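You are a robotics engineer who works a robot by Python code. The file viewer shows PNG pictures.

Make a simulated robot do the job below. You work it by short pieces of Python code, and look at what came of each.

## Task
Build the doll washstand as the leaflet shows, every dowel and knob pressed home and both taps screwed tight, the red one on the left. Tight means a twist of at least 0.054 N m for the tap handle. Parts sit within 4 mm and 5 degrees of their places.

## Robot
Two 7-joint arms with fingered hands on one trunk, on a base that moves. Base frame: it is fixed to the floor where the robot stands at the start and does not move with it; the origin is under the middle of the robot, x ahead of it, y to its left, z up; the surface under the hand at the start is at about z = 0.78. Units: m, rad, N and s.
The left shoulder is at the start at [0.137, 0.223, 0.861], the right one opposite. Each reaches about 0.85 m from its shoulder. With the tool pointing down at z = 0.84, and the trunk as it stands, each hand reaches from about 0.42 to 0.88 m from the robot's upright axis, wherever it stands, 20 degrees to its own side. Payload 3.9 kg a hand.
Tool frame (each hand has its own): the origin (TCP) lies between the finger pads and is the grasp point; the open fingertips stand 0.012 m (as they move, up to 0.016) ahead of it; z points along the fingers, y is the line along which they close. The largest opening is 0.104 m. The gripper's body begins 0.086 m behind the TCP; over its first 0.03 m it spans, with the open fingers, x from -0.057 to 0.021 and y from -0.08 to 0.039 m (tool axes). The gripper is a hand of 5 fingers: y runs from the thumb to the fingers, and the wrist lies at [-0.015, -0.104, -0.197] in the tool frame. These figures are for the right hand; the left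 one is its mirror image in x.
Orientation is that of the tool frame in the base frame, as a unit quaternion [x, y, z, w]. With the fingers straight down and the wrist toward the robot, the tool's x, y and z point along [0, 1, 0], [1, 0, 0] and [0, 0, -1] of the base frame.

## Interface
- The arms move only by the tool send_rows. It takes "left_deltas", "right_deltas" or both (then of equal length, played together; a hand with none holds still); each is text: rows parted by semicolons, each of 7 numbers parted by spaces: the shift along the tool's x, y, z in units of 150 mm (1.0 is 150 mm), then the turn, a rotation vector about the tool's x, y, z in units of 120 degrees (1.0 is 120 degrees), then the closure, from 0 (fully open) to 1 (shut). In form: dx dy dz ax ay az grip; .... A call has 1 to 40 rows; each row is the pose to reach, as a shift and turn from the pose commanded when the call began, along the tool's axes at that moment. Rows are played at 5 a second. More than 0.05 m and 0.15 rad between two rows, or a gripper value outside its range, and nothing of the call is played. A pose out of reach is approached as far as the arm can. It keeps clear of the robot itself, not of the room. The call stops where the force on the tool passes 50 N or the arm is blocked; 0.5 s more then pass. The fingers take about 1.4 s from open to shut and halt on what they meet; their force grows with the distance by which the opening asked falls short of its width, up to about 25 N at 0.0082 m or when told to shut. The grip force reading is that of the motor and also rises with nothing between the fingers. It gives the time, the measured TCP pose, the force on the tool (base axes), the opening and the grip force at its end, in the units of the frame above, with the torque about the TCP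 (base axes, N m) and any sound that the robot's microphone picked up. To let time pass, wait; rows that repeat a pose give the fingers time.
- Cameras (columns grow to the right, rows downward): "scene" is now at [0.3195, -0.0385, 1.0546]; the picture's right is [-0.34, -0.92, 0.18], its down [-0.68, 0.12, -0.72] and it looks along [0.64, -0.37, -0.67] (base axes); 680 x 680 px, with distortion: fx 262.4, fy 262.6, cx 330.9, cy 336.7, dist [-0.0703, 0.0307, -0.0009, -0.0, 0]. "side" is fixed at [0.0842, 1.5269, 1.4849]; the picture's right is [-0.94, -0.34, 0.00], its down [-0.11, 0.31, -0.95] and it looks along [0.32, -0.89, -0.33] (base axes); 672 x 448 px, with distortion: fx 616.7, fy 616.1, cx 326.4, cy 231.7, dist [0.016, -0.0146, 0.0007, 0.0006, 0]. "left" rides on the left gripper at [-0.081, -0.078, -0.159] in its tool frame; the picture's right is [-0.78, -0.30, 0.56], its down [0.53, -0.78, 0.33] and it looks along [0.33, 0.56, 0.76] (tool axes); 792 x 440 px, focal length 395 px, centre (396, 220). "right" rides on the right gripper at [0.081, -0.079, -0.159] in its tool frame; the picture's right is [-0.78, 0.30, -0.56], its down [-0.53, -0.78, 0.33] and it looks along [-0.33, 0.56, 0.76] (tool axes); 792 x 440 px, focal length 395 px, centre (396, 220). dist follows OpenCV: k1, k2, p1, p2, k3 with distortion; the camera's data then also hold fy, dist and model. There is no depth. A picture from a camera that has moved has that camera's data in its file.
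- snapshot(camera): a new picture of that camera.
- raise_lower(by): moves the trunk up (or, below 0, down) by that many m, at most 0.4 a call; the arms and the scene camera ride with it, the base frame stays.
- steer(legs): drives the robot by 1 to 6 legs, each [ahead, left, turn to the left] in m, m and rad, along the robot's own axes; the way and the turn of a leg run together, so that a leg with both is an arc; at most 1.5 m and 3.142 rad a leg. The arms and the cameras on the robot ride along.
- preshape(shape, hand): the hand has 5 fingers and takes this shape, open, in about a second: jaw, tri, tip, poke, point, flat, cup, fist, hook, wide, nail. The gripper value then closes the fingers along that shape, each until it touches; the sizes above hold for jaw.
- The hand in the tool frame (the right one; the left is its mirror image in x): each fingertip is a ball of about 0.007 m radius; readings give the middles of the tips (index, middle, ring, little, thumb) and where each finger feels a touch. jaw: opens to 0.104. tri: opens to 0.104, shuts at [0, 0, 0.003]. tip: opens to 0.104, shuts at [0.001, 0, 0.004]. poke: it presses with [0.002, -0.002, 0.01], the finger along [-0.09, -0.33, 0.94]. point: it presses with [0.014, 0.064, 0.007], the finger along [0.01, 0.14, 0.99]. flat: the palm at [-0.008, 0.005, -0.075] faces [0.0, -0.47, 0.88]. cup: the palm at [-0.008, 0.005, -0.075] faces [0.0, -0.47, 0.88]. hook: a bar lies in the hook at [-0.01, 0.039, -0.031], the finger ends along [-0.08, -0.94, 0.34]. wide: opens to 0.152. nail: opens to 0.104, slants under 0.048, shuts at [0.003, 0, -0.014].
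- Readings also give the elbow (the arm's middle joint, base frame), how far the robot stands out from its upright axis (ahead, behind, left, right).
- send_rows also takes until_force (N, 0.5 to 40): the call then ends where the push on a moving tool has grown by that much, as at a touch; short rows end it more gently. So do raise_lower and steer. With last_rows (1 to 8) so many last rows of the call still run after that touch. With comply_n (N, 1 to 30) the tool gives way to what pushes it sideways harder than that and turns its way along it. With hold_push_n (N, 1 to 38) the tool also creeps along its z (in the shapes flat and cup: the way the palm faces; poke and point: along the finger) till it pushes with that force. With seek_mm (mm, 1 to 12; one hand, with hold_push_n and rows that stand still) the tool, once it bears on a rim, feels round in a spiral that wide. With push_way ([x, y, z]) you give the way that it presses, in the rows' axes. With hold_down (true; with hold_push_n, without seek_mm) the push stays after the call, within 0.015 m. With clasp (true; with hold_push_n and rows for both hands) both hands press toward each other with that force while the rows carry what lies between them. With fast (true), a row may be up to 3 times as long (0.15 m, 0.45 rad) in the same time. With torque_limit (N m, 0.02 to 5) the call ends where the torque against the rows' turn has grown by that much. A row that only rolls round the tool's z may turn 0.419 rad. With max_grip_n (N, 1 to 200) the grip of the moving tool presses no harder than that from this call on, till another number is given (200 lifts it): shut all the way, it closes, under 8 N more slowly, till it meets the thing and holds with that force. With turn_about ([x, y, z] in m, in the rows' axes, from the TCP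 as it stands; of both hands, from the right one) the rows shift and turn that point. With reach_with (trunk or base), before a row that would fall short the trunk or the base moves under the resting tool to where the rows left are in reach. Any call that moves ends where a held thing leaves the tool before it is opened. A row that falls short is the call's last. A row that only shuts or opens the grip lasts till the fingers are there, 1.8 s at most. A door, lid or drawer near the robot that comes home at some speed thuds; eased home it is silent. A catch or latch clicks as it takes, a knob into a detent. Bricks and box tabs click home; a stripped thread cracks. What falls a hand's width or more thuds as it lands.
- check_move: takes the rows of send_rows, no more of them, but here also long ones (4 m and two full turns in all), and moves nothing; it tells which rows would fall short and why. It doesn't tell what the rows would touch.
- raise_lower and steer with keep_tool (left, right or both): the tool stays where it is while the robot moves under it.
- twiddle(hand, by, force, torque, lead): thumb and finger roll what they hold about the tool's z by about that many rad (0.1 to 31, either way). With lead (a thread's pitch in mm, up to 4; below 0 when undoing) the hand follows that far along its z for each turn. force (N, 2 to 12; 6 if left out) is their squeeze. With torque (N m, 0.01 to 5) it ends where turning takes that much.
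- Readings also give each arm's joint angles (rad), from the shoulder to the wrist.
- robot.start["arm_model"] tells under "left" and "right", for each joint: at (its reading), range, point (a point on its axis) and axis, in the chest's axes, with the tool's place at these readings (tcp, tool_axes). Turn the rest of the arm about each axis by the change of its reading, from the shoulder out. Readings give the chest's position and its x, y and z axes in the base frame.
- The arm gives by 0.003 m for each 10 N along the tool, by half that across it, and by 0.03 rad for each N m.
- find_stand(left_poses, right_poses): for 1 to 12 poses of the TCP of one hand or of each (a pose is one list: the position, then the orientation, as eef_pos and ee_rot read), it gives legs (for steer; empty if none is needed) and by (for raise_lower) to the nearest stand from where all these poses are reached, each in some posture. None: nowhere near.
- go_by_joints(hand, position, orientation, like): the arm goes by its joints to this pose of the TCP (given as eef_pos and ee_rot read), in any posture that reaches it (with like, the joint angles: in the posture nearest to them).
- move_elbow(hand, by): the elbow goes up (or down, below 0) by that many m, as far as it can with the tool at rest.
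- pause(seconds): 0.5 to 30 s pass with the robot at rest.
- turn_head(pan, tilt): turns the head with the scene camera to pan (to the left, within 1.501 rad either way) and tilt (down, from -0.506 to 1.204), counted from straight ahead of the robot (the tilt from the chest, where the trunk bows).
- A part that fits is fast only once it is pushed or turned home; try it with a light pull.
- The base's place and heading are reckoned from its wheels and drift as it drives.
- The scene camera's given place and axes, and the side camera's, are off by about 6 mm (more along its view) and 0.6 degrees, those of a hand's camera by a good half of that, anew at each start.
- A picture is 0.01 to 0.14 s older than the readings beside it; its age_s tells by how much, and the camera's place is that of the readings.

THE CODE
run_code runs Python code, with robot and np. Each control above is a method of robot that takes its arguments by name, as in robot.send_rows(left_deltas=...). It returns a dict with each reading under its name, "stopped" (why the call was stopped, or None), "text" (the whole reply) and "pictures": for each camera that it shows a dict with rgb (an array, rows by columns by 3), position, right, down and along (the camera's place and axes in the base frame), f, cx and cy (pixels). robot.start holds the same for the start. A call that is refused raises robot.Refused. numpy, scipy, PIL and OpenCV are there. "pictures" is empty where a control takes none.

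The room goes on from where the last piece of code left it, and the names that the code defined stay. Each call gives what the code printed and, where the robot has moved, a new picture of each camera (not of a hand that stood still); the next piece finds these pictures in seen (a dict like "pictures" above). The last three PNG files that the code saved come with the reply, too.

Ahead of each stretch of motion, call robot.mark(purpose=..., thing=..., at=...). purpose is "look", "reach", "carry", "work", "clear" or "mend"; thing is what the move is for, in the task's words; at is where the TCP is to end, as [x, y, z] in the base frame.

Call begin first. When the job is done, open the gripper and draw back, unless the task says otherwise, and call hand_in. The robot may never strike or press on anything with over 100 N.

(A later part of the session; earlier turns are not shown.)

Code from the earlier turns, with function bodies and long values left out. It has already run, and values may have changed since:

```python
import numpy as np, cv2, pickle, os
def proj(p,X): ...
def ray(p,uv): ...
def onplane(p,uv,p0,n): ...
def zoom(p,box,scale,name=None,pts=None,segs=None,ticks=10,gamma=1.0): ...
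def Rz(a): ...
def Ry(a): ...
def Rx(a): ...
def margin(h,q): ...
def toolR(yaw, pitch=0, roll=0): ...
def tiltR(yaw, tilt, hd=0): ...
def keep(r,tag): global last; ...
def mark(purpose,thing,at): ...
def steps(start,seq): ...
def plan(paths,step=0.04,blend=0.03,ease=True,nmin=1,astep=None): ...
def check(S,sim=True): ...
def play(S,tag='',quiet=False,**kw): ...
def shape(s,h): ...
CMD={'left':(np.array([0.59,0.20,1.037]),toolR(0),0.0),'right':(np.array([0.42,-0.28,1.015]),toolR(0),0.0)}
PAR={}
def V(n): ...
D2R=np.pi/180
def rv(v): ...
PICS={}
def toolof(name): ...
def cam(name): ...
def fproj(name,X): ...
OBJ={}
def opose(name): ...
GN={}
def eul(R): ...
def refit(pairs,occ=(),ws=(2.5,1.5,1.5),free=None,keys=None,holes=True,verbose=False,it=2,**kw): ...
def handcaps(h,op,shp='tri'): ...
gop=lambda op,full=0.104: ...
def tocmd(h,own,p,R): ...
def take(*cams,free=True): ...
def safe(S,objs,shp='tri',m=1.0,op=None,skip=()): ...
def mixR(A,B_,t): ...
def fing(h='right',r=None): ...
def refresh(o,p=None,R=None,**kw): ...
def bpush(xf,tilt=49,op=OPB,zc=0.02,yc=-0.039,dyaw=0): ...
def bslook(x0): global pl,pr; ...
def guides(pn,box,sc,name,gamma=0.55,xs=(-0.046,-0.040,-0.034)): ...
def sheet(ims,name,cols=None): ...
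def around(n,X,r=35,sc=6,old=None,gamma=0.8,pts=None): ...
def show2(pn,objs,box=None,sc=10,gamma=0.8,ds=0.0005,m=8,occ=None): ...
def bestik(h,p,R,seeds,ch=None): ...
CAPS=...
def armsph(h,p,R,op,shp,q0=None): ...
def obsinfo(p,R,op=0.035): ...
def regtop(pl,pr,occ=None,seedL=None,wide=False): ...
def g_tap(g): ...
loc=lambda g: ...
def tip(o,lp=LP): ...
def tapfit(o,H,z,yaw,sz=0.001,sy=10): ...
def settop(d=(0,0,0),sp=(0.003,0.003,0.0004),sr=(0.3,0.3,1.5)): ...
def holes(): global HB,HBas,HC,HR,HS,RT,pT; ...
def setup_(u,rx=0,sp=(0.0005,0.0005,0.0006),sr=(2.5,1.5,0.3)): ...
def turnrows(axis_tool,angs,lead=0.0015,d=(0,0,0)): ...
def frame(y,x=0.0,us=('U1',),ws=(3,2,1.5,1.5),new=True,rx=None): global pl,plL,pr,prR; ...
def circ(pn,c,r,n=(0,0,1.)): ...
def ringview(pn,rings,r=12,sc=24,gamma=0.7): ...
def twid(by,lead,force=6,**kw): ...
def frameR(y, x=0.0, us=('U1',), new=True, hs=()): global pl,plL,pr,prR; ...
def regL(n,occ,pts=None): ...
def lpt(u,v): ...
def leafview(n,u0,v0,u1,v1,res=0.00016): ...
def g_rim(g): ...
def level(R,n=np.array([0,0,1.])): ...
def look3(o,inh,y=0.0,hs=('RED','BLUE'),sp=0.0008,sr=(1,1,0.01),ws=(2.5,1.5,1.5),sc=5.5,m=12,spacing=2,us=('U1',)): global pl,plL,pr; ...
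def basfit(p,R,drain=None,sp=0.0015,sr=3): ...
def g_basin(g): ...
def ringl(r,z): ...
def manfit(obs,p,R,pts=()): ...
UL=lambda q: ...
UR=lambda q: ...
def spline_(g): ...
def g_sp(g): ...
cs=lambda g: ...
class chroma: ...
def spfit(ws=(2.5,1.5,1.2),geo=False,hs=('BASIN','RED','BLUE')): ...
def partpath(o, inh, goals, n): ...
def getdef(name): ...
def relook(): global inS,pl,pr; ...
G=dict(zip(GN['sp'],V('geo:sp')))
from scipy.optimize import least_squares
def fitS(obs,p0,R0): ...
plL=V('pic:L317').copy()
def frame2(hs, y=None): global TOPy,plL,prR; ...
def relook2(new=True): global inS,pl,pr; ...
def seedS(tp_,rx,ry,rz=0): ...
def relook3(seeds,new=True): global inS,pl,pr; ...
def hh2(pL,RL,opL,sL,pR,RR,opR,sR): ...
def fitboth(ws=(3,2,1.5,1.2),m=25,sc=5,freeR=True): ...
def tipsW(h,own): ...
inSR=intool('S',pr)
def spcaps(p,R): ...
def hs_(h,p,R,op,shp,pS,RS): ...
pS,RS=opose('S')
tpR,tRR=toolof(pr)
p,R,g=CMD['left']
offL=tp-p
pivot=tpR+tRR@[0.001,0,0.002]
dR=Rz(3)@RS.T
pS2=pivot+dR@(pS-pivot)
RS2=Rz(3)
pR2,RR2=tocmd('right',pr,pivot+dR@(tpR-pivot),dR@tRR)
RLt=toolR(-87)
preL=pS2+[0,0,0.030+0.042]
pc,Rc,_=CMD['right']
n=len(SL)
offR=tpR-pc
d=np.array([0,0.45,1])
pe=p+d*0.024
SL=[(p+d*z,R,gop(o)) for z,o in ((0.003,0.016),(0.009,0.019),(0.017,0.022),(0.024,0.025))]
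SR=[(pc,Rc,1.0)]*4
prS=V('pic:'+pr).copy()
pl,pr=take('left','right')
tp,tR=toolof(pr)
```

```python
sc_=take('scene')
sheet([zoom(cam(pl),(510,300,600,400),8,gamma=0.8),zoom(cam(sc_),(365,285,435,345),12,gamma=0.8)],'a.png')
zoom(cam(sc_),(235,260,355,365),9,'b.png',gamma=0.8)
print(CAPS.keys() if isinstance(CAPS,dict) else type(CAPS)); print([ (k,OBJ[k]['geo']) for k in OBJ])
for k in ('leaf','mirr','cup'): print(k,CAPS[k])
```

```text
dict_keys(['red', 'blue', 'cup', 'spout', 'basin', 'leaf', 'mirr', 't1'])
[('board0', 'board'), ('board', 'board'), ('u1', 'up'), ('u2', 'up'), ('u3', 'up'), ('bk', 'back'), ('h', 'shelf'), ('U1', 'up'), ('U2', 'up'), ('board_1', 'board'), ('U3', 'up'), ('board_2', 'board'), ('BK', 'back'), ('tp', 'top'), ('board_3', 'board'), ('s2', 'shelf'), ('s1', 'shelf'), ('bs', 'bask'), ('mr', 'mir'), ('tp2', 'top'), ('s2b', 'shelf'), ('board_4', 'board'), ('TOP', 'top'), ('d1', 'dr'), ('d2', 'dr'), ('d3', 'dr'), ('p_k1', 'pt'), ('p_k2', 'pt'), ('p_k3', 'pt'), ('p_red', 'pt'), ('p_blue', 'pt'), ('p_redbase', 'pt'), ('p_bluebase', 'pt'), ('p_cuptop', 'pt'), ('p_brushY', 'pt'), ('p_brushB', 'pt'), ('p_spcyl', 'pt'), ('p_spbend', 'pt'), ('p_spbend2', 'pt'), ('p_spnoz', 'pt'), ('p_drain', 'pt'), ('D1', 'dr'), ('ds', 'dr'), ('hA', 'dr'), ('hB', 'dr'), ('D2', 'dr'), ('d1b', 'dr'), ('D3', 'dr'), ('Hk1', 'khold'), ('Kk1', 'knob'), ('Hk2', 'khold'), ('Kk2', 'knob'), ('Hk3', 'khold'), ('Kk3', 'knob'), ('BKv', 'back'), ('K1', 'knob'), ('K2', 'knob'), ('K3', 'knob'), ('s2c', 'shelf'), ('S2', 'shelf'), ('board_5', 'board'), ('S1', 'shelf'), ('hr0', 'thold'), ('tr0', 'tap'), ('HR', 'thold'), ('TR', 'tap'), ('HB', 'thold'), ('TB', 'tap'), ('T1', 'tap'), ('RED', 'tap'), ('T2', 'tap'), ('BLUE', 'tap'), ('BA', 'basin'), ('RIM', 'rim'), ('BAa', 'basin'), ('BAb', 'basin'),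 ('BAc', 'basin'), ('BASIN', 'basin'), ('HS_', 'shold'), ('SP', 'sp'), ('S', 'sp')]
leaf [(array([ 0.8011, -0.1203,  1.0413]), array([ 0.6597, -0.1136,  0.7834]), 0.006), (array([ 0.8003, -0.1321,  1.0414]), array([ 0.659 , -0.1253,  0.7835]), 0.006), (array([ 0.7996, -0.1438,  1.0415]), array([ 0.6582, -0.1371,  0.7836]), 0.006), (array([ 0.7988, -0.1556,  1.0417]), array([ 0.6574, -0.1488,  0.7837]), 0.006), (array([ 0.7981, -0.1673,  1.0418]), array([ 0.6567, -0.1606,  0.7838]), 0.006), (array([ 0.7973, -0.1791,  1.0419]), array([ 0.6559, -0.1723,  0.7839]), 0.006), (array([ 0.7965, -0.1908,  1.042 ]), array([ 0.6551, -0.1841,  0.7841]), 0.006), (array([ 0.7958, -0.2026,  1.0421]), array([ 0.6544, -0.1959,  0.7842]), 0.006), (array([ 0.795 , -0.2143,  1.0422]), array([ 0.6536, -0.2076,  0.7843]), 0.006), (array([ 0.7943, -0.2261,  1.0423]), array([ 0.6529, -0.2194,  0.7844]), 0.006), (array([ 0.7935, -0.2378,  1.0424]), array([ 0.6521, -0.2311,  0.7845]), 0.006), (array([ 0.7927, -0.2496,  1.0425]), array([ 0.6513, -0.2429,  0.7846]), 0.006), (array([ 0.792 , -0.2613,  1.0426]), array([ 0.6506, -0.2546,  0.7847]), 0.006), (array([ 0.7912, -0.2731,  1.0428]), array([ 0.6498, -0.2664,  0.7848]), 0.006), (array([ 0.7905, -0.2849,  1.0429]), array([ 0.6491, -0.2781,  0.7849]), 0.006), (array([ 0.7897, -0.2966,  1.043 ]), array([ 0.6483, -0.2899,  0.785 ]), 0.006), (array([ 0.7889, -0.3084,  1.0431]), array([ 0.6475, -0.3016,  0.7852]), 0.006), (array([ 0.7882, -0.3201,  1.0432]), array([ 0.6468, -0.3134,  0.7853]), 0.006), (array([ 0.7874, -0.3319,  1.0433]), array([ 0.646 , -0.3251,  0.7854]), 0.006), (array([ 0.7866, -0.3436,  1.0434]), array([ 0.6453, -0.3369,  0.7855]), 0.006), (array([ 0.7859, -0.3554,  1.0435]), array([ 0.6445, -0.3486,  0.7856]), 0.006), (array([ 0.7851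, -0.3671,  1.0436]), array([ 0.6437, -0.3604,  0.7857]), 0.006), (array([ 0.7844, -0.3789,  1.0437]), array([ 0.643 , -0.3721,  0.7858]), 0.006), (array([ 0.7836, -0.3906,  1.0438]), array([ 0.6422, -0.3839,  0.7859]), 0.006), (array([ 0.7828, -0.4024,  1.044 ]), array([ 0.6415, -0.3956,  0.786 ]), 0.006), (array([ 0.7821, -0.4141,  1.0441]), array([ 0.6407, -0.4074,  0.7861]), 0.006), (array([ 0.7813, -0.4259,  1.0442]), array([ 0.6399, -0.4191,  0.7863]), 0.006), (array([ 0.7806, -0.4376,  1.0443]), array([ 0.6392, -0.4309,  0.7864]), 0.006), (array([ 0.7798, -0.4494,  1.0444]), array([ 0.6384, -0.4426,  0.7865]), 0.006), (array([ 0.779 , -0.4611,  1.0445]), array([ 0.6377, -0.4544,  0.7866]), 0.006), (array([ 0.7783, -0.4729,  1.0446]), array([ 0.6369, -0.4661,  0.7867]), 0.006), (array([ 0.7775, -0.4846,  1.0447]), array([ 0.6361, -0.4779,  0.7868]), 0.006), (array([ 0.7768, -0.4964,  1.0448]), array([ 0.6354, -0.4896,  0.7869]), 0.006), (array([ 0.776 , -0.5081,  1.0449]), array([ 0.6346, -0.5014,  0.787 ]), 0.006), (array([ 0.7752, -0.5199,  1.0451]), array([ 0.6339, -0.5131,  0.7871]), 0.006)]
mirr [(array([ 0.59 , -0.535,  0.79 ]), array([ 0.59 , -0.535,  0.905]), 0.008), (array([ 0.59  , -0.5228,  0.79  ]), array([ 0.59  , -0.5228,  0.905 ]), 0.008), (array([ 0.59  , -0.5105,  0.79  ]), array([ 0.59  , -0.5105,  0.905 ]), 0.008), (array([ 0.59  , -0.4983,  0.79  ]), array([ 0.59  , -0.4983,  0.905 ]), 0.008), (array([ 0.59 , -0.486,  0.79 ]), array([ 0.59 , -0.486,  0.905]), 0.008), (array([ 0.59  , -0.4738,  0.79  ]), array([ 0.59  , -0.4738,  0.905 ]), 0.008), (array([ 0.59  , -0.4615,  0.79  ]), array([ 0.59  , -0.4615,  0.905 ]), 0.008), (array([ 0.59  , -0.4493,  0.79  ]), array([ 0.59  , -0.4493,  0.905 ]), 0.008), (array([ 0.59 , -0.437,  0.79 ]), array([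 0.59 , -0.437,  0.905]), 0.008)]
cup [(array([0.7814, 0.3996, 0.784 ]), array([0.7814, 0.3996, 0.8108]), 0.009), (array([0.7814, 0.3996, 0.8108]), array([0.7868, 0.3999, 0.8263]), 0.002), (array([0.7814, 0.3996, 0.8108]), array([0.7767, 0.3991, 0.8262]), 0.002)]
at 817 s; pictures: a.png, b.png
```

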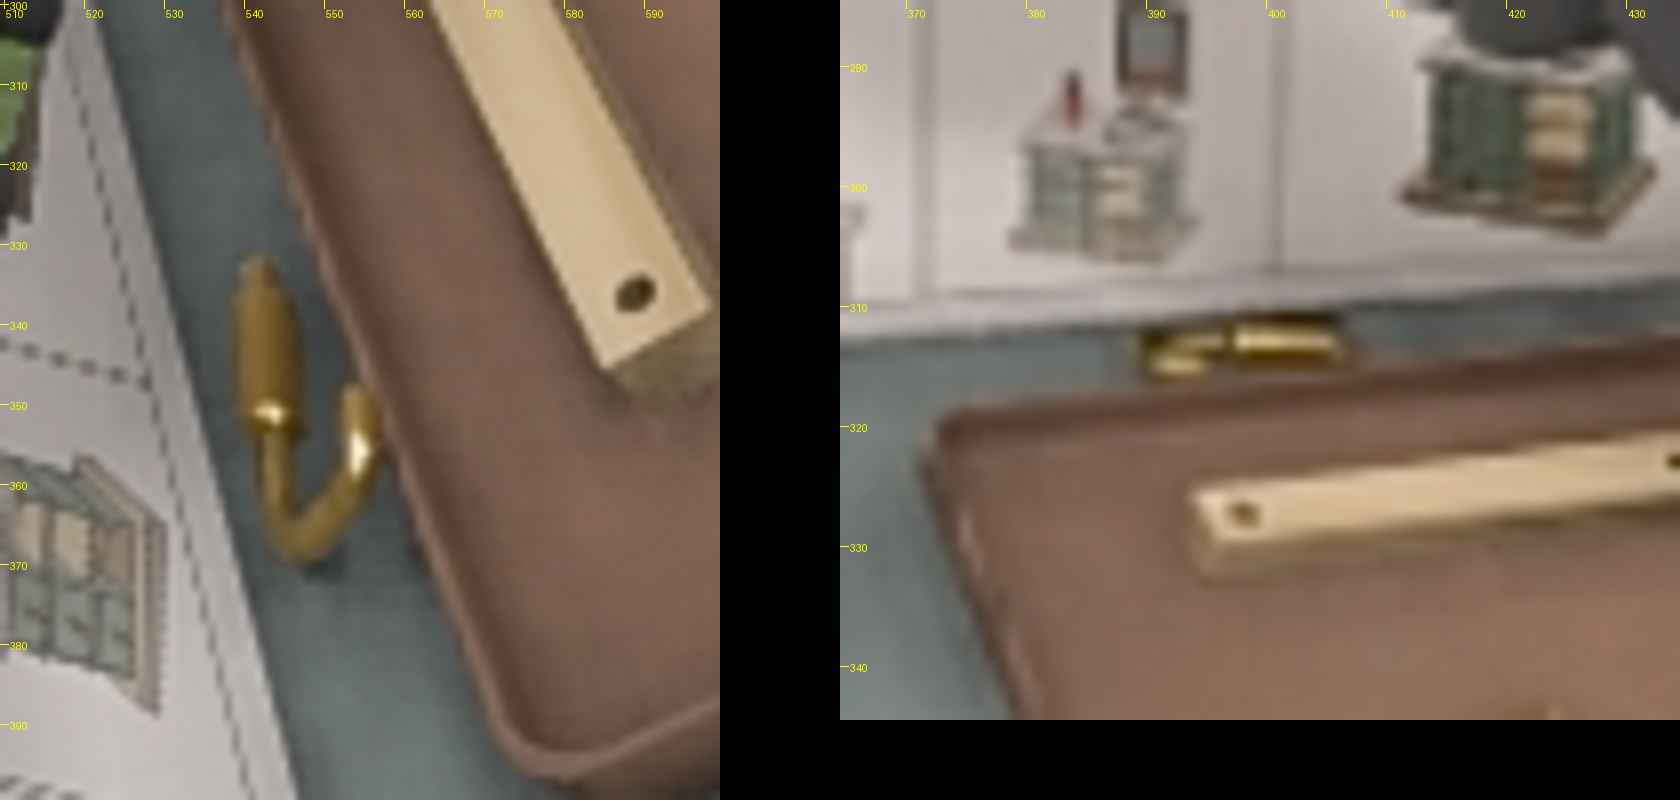

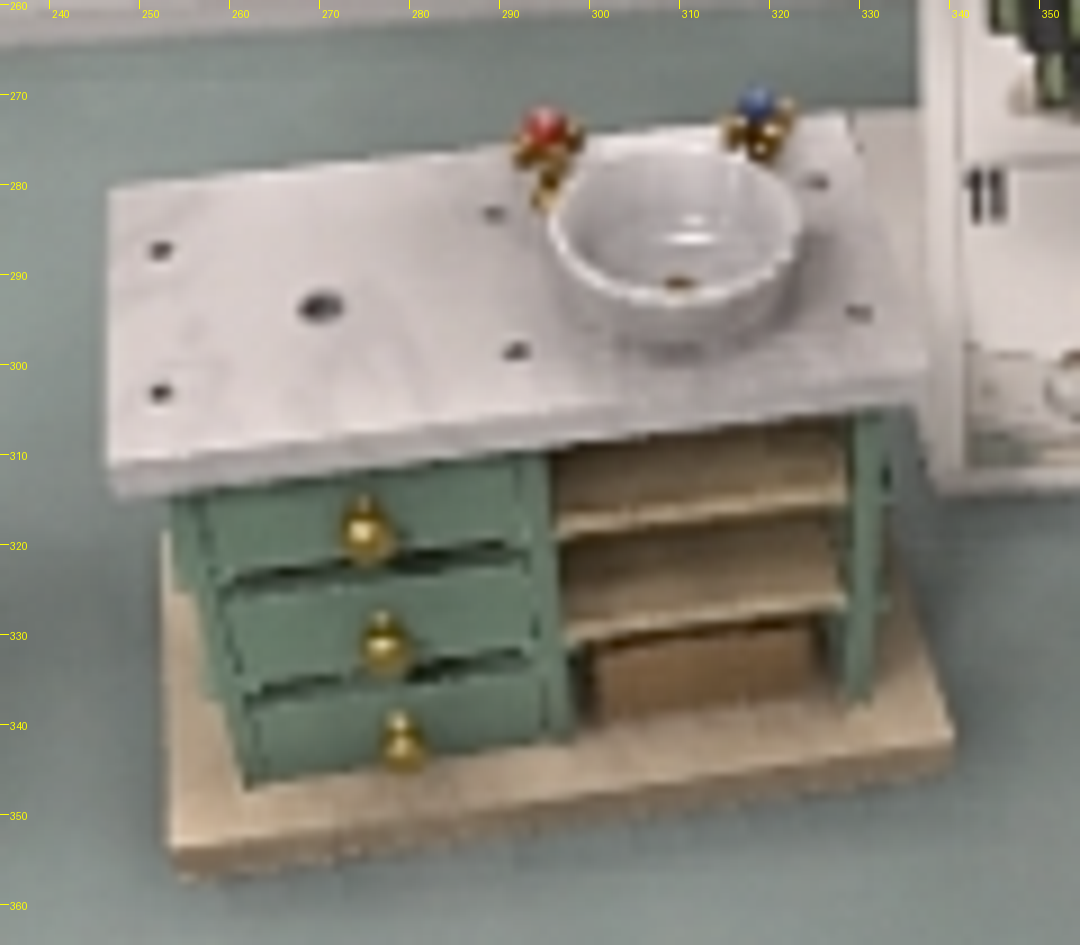

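```python
for n in ['unz','onplane','ray','backproj','hit','proj','fproj','cam']:
    d=getdef(n)
    if d: print(d[-1][1])
print([n for n in PICS][-30:])
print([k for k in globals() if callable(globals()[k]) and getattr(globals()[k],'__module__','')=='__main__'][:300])
```

```text
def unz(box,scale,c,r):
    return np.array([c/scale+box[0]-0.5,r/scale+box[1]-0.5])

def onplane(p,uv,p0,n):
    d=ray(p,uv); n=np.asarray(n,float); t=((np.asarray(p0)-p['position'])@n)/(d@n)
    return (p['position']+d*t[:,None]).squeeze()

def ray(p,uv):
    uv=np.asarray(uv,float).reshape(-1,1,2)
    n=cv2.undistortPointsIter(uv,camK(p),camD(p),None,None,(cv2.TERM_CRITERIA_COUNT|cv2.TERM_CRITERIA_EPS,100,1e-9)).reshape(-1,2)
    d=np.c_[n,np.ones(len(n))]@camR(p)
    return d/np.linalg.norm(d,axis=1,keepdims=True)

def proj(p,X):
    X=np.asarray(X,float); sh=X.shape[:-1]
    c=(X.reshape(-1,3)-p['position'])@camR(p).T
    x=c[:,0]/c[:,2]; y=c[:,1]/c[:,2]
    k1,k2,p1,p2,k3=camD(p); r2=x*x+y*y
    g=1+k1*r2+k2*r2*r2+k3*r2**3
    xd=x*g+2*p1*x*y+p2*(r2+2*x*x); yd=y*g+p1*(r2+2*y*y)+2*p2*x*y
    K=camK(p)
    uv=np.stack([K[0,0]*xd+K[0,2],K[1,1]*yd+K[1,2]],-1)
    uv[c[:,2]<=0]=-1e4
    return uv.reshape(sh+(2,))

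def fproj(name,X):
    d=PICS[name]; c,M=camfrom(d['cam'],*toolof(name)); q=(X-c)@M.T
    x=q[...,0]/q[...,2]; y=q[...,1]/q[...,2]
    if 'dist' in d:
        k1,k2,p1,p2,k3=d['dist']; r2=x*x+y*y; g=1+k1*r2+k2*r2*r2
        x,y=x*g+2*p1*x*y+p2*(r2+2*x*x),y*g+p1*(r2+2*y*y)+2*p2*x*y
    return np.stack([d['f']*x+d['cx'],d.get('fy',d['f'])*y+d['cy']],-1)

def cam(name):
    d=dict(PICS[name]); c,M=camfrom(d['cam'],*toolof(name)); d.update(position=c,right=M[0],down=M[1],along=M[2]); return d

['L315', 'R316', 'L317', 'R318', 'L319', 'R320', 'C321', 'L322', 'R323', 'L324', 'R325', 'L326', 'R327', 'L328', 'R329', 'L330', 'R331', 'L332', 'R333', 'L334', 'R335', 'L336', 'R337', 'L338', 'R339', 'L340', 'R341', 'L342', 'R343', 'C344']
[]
at 817 s; pictures: none, as the robot has not moved
```

```python
print(ray, onplane)
# register L342 on the marble corner / leaflet is weak: use the seed offset. Spout from left and scene pictures, on the table plane
PAR['pic:L342']['v'][:]=plL
cL=cam('L342'); cC=cam('C344')
ZT=0.7803
for nm,uv,z in (('dowel',(541.5,332.5),0.005),('base',(542.3,336.5),0.005),('top',(543.5,352.5),0.005),('noz',(553.8,348.5),0.003),('apex',(550,366.5),0.003)):
    print(nm,np.round(onplane(cL,uv,[0,0,ZT+z],[0,0,1])*1000,1))
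for nm,uv,z in (('dowel',(407.5,313.3),0.005),('top',(397,313),0.005),('apex',(390,314),0.003),('noz',(395,315),0.003)):
    print('scene',nm,np.round(onplane(cC,uv,[0,0,ZT+z],[0,0,1])*1000,1))
print('leaf foot',np.round(onplane(cL,[(522,303),(533,345),(546,396)],[0,0,ZT],[0,0,1])*1000,1))
print('scene leaf foot',np.round(onplane(cC,[(366,313),(385,311.5),(430,308.5)],[0,0,ZT],[0,0,1])*1000,1))
for z in (0.006,0.010,0.014): print('rim',z,np.round(onplane(cL,[(539,302),(556,352),(570,388)],[0,0,ZT+z],[0,0,1])*1000,1).tolist(),np.round(onplane(cC,[(376,319),(400,316.3),(430,312.8)],[0,0,ZT+z],[0,0,1])*1000,1).tolist())
ims=[]
for n in ('L317','L334','L342'):
    c=cam(n); uv=proj(c,np.array([0.632,-0.24,0.785])); b=(int(uv[0])-45,int(uv[1])-60,int(uv[0])+45,int(uv[1])+60); ims.append(zoom(c,b,5.5,gamma=0.8))
sheet(ims,'a.png')
```

```text
<function ray at 0x7f85422ef2e0> <function onplane at 0x7f8542319a80>
dowel [ 643.  -305.2  785.3]
base [ 643.6 -298.8  785.3]
top [ 648.1 -275.8  785.3]
noz [ 635.4 -275.6  783.3]
apex [ 646.4 -255.4  783.3]
scene dowel [ 640.3 -302.7  785.3]
scene top [ 644.7 -274.6  785.3]
scene apex [ 645.2 -255.7  783.3]
scene noz [ 639.9 -267.9  783.3]
leaf foot [[ 659.7 -378.9  780.3]
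 [ 660.7 -299.4  780.3]
 [ 662.1 -225.9  780.3]]
scene leaf foot [[ 659.4 -193.8  780.3]
 [ 659.1 -246.5  780.3]
 [ 656.4 -375.9  780.3]]
rim 0.006 [[633.0, -354.6, 786.3], [633.0, -266.6, 786.3], [631.2, -216.8, 786.3]] [[628.5, -212.1, 786.3], [630.8, -278.1, 786.3], [634.2, -364.5, 786.3]]
rim 0.01 [[631.4, -349.6, 790.3], [631.4, -262.7, 790.3], [629.7, -213.4, 790.3]] [[624.7, -210.4, 790.3], [626.9, -275.9, 790.3], [630.3, -361.5, 790.3]]
rim 0.014 [[629.8, -344.7, 794.3], [629.8, -258.8, 794.3], [628.1, -210.1, 794.3]] [[620.9, -208.7, 794.3], [623.1, -273.6, 794.3], [626.4, -358.5, 794.3]]
at 817 s; pictures: a.png
```

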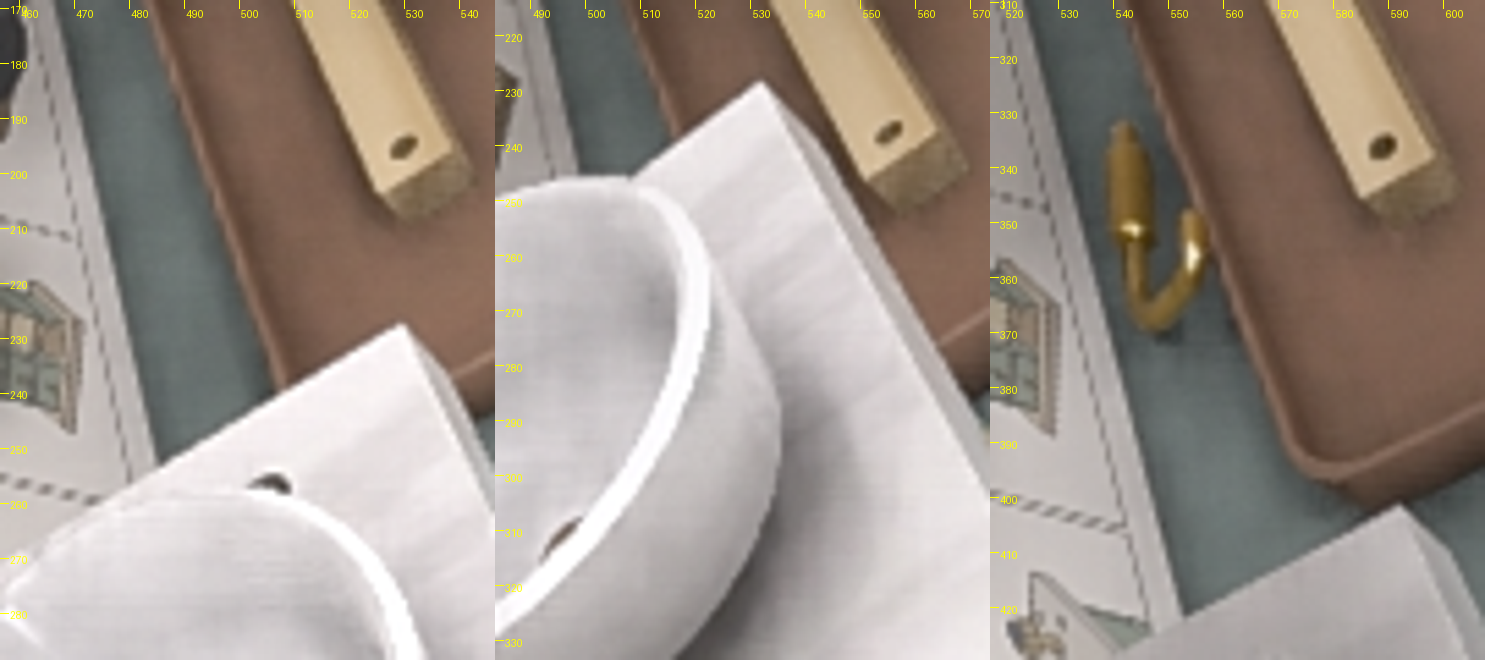

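```python
obs=[('L342',(0,0,-G['lp']),(541.6,332.6),1),('L342',(0,0,0),(542.3,337),1),('L342',(0,0,G['hb']),(543.5,352),1),('L342',(-G['L'],0,G['zn']),(553.8,349),1),('L342',(-0.0045,0,0.0456),(546.5,367),0.7),('L342',(-0.0219,0,0.0456),(553.5,359),0.5),
     ('C344',(0,0,-G['lp']),(407.5,313.3),0.5),('C344',(0,0,G['hb']),(397,313),0.5),('C344',(-G['L'],0,G['zn']),(395,315),0.5)]
R0=Rz(-10)@Ry(22)@Rx(-90)
def fitS2(obs,p0,R0,zb=ZT+G['rb']):
    def f(v):
        Rr=rv(v[3:])@R0; pp=p0+v[:3]
        return np.r_[np.concatenate([(fproj(n,pp+Rr@np.array(X))-np.array(u))*w for n,X,u,w in obs]),(pp[2]-zb)*2000,((pp+Rr[:,2]*G['hb'])[2]-zb)*1000]
    s=least_squares(f,np.zeros(6),x_scale=[1e-3]*3+[0.02]*3); print(np.round(s.fun,1)); return p0+s.x[:3],rv(s.x[3:])@R0
pS,RS=fitS2(obs,np.array([0.6436,-0.2988,0.785]),R0)
refresh('S',pS,RS,sp=(0.002,0.002,0.0004),sr=(1,5,4))
with chroma(['L342'],mode='brass'):
    refit([('L342','S')],occ=[],ws=(1.5,1.2),free=['obj:S'],spacing=1.5,thr=12,verbose=True)
pS,RS=opose('S'); print(pS*1000,RS.round(3)); print(np.round((spline_(G)@RS.T+pS)*1000,1))
sheet([show2('L342',['S'],m=15,sc=10,occ=['S']),show2('C344',['S'],m=15,sc=14,occ=['S'])],'a.png')
```

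```text
[ 0.2 -0.9 -0.1  0.2 -0.1  1.1  0.4 -0.5 -0.1  0.2 -0.2 -0.1  0.5 -0.3 -0.1 -0.5 -0.2 -0.5 -0.1  0.1]
('L342', 'S', 'e') 35 med 0.34 px, >1px: 3
[ 643.8685 -296.7412  784.9971] [[ 0.828 -0.539  0.152]
 [-0.114  0.103  0.988]
 [-0.549 -0.836  0.024]]
[[ 647.4 -273.7  785.6]
 [ 649.6 -259.5  785.9]
 [ 649.3 -254.9  786.7]
 [ 647.  -251.2  788.6]
 [ 643.4 -249.5  791.1]
 [ 636.6 -248.5  795.6]
 [ 632.7 -249.2  798.1]
 [ 629.4 -252.1  799.9]
 [ 627.7 -256.5  800.4]
 [ 627.3 -259.3  800.3]]
at 817 s; pictures: a.png
```

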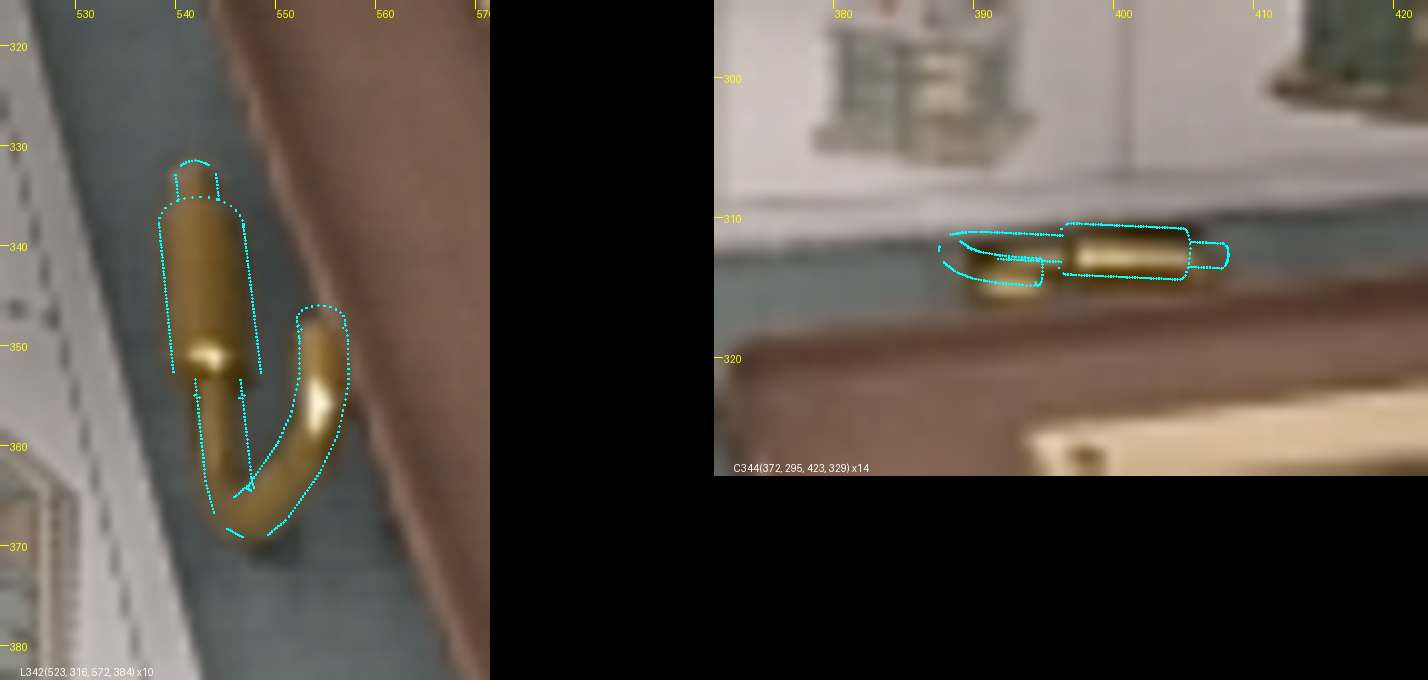

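```python
for g_ in ('up','back','top','mir','shold','thold'):
    print(g_,{k:round(float(v)*1000,1) for k,v in zip(GN[g_],V('geo:'+g_))})
for o in ('u1','u2','u3','bk','mr'): print(o,np.round(opose(o)[0]*1000,1),eul(opose(o)[1]))
c=cam('L332'); zoom(c,(490,60,792,300),5,'a.png',gamma=0.9,ticks=20)
```

```text
up {'w': 80.0, 't': 6.0, 'h': 109.6, 'r': 4.0, 'z1': 37.7, 'z2': 75.5, 'rt': 3.0, 'rl': 38.7, 'a': 25.0, 'dl': 10.0, 'rd': 2.2}
back {'w': 161.5, 't': 6.0, 'h': 109.3, 'a': 50.0, 'dl': 10.0, 'rd': 2.5}
top {'df': 46.2, 'db': 52.3, 'w': 180.4, 't': 9.6, 'cx': -2.0, 'cy': 42.0, 'bx': -13.2, 'by': -39.0, 'tx': 28.0, 'ty': 25.0, 'sx': 24.8, 'mx': 44.0, 'my': 30.1}
mir {'w': 86.8, 't': 5.6, 'h': 110.1}
shold {'a': 19.6, 'h': 11.2}
thold {'a': 15.8, 'h': 9.7}
u1 [ 491.9 -251.8  794.2] [-0.03  0.01  1.19]
u2 [ 492.8 -303.8  794.2] [-0.02  0.02  1.07]
u3 [ 493.8 -355.9  794.2] [-0.02  0.05  0.92]
bk [ 588.5 -315.5  793.9] [-0.19 -0.11  1.08]
mr [ 589.9 -486.   795.2] [-0.05  0.06  0.07]
at 817 s; pictures: a.png
```

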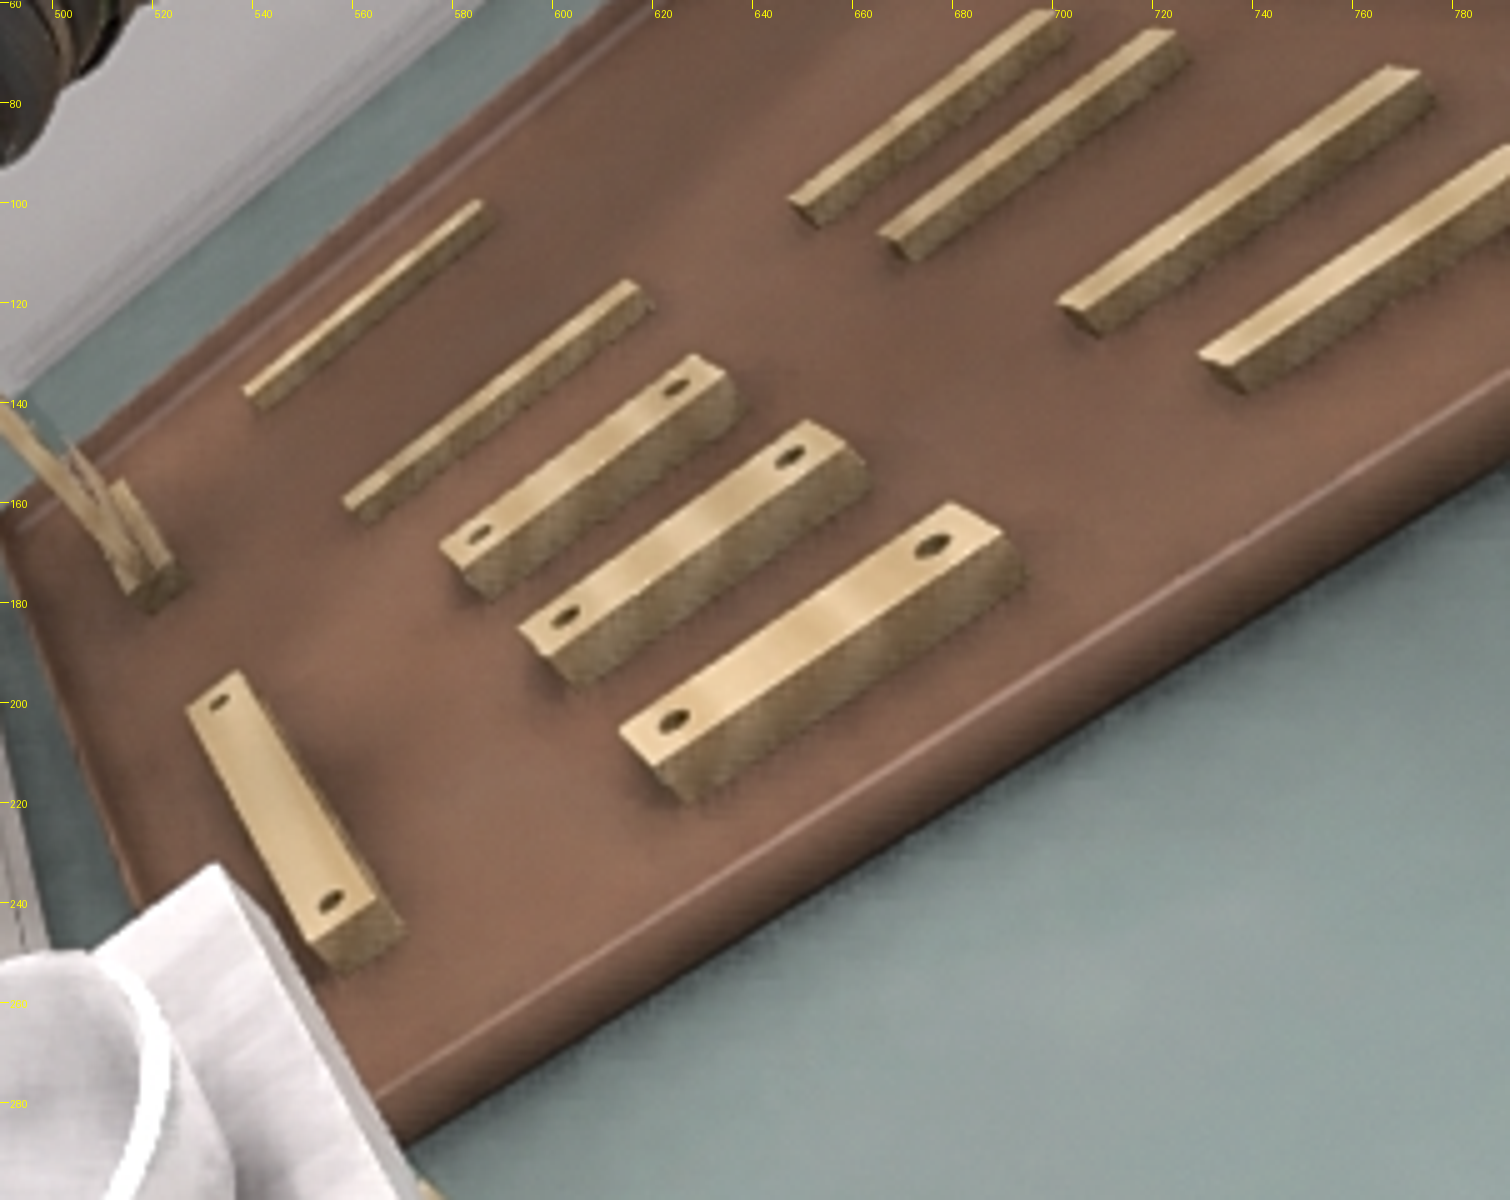

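```python
def envclear(h,p,R,op,shp='tip',rimx=0.6325,rimz=0.7935):
    A,ra,na=handcaps(h,op,shp); X=A@R.T+p
    nl=np.array([-1,0,0.537]); nl/=np.linalg.norm(nl); dl=((X-[0.661,0,ZT])@nl-ra); dl=np.where(X[:,1]<-0.10,dl,1)
    dx=np.maximum(np.maximum(X[:,0]-rimx,rimx-0.004-X[:,0]),0); dzz=np.maximum(X[:,2]-rimz,0); dr=np.where(X[:,1]<-0.2,np.hypot(dx,dzz)-ra,1)
    dt=X[:,2]-ra-ZT
    return [(round(float(d.min())*1000,1),t,str(na[d.argmin()])) for d,t in ((dl,'leaf'),(dr,'rim'),(dt,'table'))]
pS,RS=opose('S'); qR=np.array(last['right_joint angles'])
for xs in (-0.010,-0.012,-0.014):
  for lean in (6,12,18):
    Rg1=tiltR(81,lean,-9); tube=pS+RS@[xs,0,G['H']]; pg=tube-Rg1@[0.001,0,0.0015]
    print(xs,lean,np.round(tube*1000,1),envclear('right',pg,Rg1,0.012),hs_('right',pg,Rg1,0.012,'tip',pS,RS))
Rg1=tiltR(81,12,-9)
q,e,pts=bestik('right',tube,Rg1,[qR]); print(e,margin('right',q).min(),np.round(q,2))
for P in ((0.48,-0.10,0.79),(0.50,-0.13,0.79)):
    q1,e,pts=bestik('right',P,tiltR(81,25,-9),[q]); print(e,margin('right',q1).min(),np.round(q1,2))
    q2,e,pts=bestik('right',np.array(P)+[0.01,-0.035,-0.015],toolR(-9),[q1]); print('   ',e,margin('right',q2).min(),np.round(q2,2))
```

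```text
-0.01 6 [ 642.7 -249.4  791.6] [(0.4, 'leaf', 'l3'), (0.3, 'rim', 'thumb'), (1.5, 'table', 'i1')] (-2.1, 'thumb')
-0.01 12 [ 642.7 -249.4  791.6] [(7.1, 'leaf', 'l3'), (-0.1, 'rim', 'thumb'), (1.5, 'table', 'i1')] (-2.2, 'thumb')
-0.01 18 [ 642.7 -249.4  791.6] [(11.4, 'leaf', 'i1'), (-0.6, 'rim', 'thumb'), (1.4, 'table', 'i1')] (-2.2, 'thumb')
-0.012 6 [ 641.  -249.1  792.7] [(2.4, 'leaf', 'l3'), (-1.2, 'rim', 'thumb'), (2.6, 'table', 'i1')] (-0.2, 'thumb')
-0.012 12 [ 641.  -249.1  792.7] [(9.1, 'leaf', 'l3'), (-1.4, 'rim', 'thumb'), (2.6, 'table', 'i1')] (-0.2, 'thumb')
-0.012 18 [ 641.  -249.1  792.7] [(13.4, 'leaf', 'i1'), (-1.6, 'rim', 'thumb'), (2.5, 'table', 'i1')] (-0.2, 'thumb')
-0.014 6 [ 639.4 -248.9  793.8] [(4.4, 'leaf', 'l3'), (-2.5, 'rim', 'thumb'), (3.7, 'table', 'i1')] (1.7, 'thumb')
-0.014 12 [ 639.4 -248.9  793.8] [(11.1, 'leaf', 'l3'), (-2.7, 'rim', 'thumb'), (3.7, 'table', 'i1')] (1.1, 'thumb')
-0.014 18 [ 639.4 -248.9  793.8] [(15.3, 'leaf', 'i1'), (-2.8, 'rim', 'thumb'), (3.6, 'table', 'i1')] (0.7, 'thumb')
1.7668102688132682e-08 0.6468586447510307 [ 1.17  0.65 -0.73  1.16  1.49 -1.36 -1.23]
2.271180946231777e-08 0.37646421037480193 [ 0.88  0.78 -0.86  2.14  0.97 -1.14 -0.49]
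    4.3860274513528486e-08 0.18140059879064663 [ 0.73  0.47 -0.72  2.13  0.25 -1.83  0.96]
1.592481481787735e-08 0.4465534697301523 [ 0.87  0.83 -0.81  2.07  1.08 -1.1  -0.6 ]
    3.5822079436035465e-08 0.2643820125176628 [ 0.75  0.55 -0.68  2.09  0.33 -1.74  0.94]
at 817 s; pictures: none, as the robot has not moved
```

```python
Rg1=tiltR(81,12,-9); tube=pS+RS@[-0.0115,0,G['H']]; pg=tube-Rg1@[0.001,0,0.0015]; pre1=pg-Rg1[:,2]*0.038
pc,Rc,_=CMD['right']
S_=plan({'right':[(np.array([0.585,-0.16,1.0]),mixR(Rc,Rg1,0.25),gop(0.012)),(np.array([0.61,-0.24,0.90]),mixR(Rc,Rg1,0.85),gop(0.012)),(pre1,Rg1,gop(0.012))]},step=0.035,blend=0.04)
print(len(S_['right']))
ok=safe(S_,['TOP','BASIN','BLUE','U1','mirr'],'tip')
tp,tR=toolof(pl)
print(min(hh2(tp,tR,0.1,'tip',s[0],s[1],0.012,'tip') for s in S_['right']),min(envclear('right',s[0],s[1],0.012)[0] for s in S_['right']))
if ok:
    mark('mend','spout',pre1); r=play(S_,'R over spout',max_grip_n=5); fing('right')
    pl,pr=take('left','right'); PAR['pic:'+pl]['v'][:]=plL; PAR['pic:'+pr]['v'][:]=[0.001,0,0,0,0,0]
    sheet([show2(pl,['S'],m=30,sc=7,occ=['S']),show2(pr,['S'],m=35,sc=5,occ=['S'])],'a.png')
```

```text
22
right clear [(68.6, 'TOP', 'l3', 0), (71.4, 'TOP', 'l3', 1), (73.8, 'BASIN', 'i1', 2)]
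right 22 rows; sim err 0.0002 margin 0.47 elbow zmin 0.87 q end [ 1.19  0.65 -0.65  1.21  1.45 -1.45 -1.17] elb [ 0.31 -0.41  0.94]
every row is in reach
(39.8, 'thumb', 'thumb') (33.1, 'leaf', 'l3')
t=821.6 stopped=None
  right [ 0.6333 -0.2479  0.8318] yaw 81.17 z [ 0.2093 -0.0291 -0.9774] F [ 0.5  0.1 -0.3] M [-0.01 -0.01  0.01] open 0.0128 gf 0.0 
     q [1.168, 0.646, -0.616, 1.239, 1.436, -1.466, -1.162] elb [ 0.307 -0.407  0.938]
  | right joints allow a turn about the tool's z of: [2.618, -1.745]
  meas-cmd right [-1.   0.1  0.5] [ 0.16 -0.22  0.17]
   i [ 635.3 -234.2  828.1] tool [ 1.  13.9  3.6] touch-mid W None
   m [ 631.5 -252.1  879.2] tool [ -8.9  -4.2 -46.6] touch-mid W None
   t [ 632.  -261.1  828.5] tool [  0.  -13.2   3.3] touch-mid W None
at 822 s; pictures: scene, right, side, a.png
```

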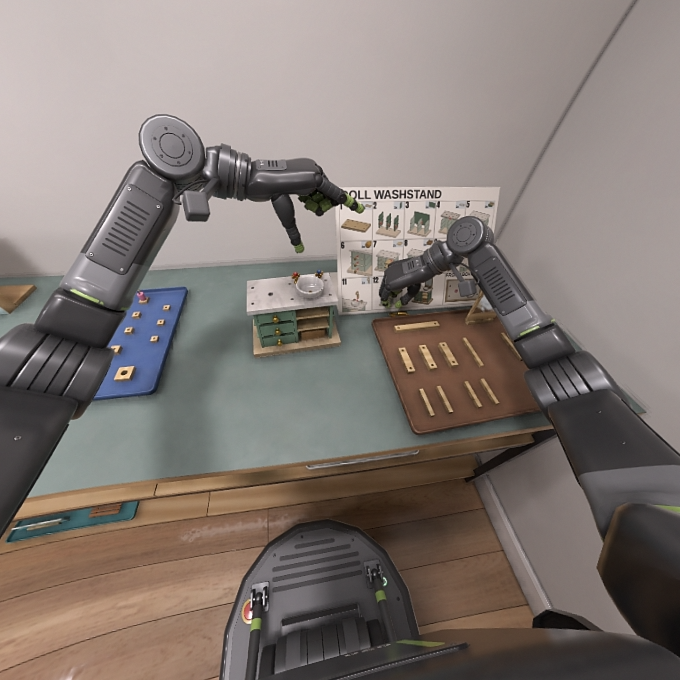

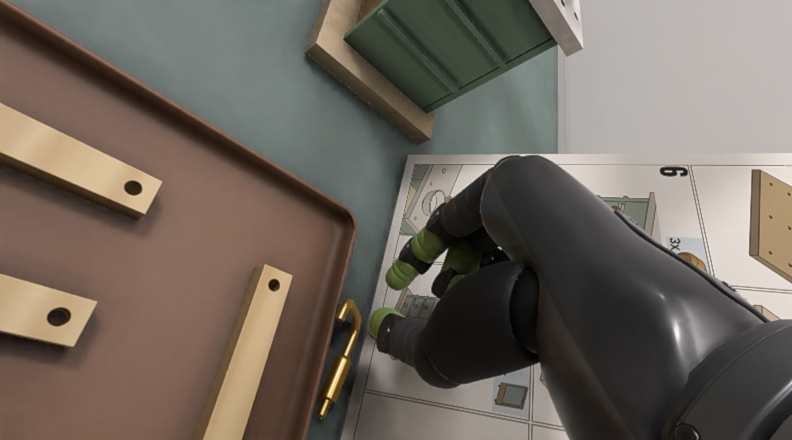

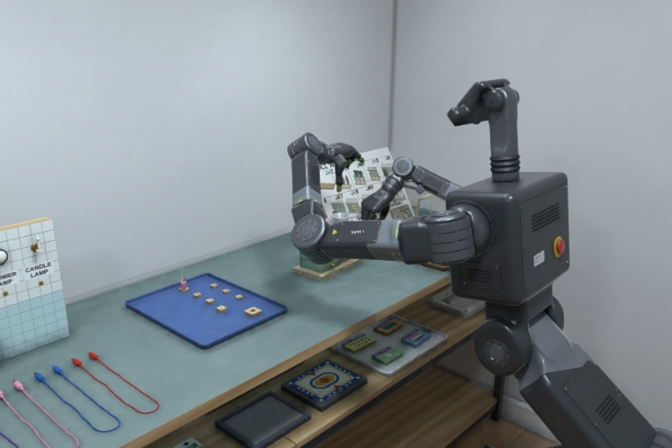

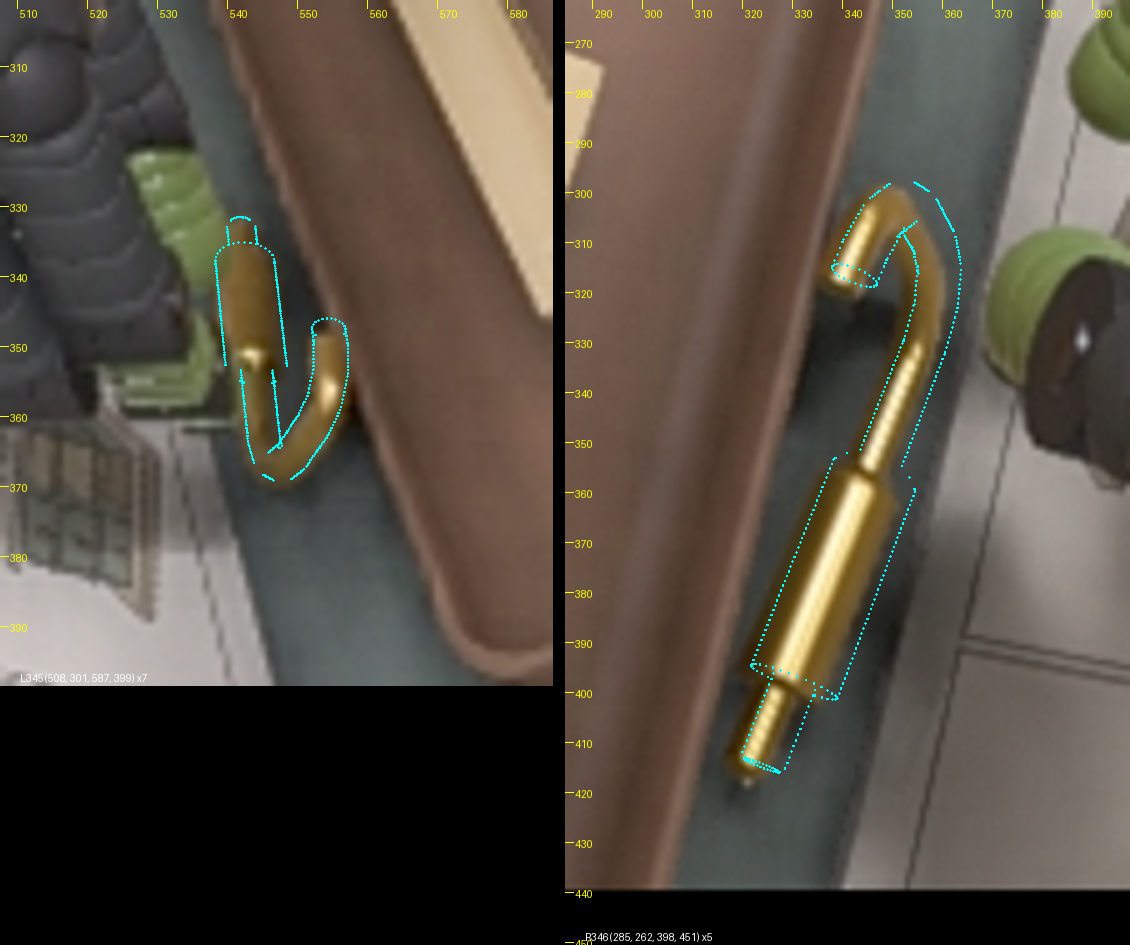

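```python
refresh('S',pS+[-0.0015,-0.001,0],RS,sp=(0.002,0.002,0.0007),sr=(1,5,4))
PAR['pic:'+pl]['m'][:]=V('pic:'+pl); PAR['pic:'+pl]['s'][:3]=0.002; PAR['pic:'+pl]['s'][3:]=0.1*D2R
with chroma([pl,pr],mode='brass'):
    refit([(n,'S') for n in (pl,pr)],occ=[],ws=(3,2,1.5,1.2),free=['obj:S','pic:'+pl],spacing=1.5,thr=12,verbose=True)
pS,RS=opose('S'); print(pS*1000,RS.round(3),V('pic:'+pl)[:3]*1000); print(np.round((spline_(G)@RS.T+pS)*1000,1))
sheet([show2(pl,['S'],m=30,sc=7,occ=['S']),show2(pr,['S'],m=35,sc=5,occ=['S'])],'a.png')
cL,cR=cam(pl),cam(pr)
for z in (0.008,0.011,0.014,0.017): print('rim',z,np.round(onplane(cL,[(539.3,302),(556.5,352),(568,385)],[0,0,ZT+z],[0,0,1])*1000,1)[:,:2].tolist(),np.round(onplane(cR,[(347.3,264),(339.5,299),(320.5,380)],[0,0,ZT+z],[0,0,1])*1000,1)[:,:2].tolist())
print('foot',np.round(onplane(cR,[(380.5,264),(363,338),(341,435)],[0,0,ZT],[0,0,1])*1000,1))
```

```text
('L345', 'S', 'e') 25 med 0.46 px, >1px: 2
('R346', 'S', 'e') 82 med 0.15 px, >1px: 2
[ 642.5163 -297.0655  784.1523] [[ 0.82  -0.551  0.152]
 [-0.113  0.105  0.988]
 [-0.561 -0.828  0.024]] [ 1.1073 -0.0965  0.3147]
[[ 646.1 -274.   784.7]
 [ 648.3 -259.8  785.1]
 [ 647.9 -255.2  785.8]
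 [ 645.7 -251.5  787.8]
 [ 642.2 -249.8  790.4]
 [ 635.4 -248.9  795. ]
 [ 631.5 -249.6  797.5]
 [ 628.3 -252.5  799.3]
 [ 626.6 -256.8  799.9]
 [ 626.1 -259.6  799.8]]
rim 0.008 [[629.6, -351.7], [629.5, -264.5], [629.3, -219.5]] [[629.7, -226.2], [630.9, -247.3], [632.6, -290.1]]
rim 0.011 [[628.4, -348.0], [628.3, -261.6], [628.1, -217.0]] [[627.7, -227.6], [628.8, -248.3], [630.5, -290.4]]
rim 0.014 [[627.2, -344.3], [627.1, -258.6], [627.0, -214.5]] [[625.7, -228.9], [626.8, -249.3], [628.4, -290.7]]
rim 0.017 [[626.0, -340.7], [625.9, -255.7], [625.8, -211.9]] [[623.7, -230.3], [624.7, -250.3], [626.4, -291.0]]
foot [[ 660.6 -211.5  780.3]
 [ 660.1 -260.4  780.3]
 [ 660.3 -312.6  780.3]]
at 822 s; pictures: a.png
```

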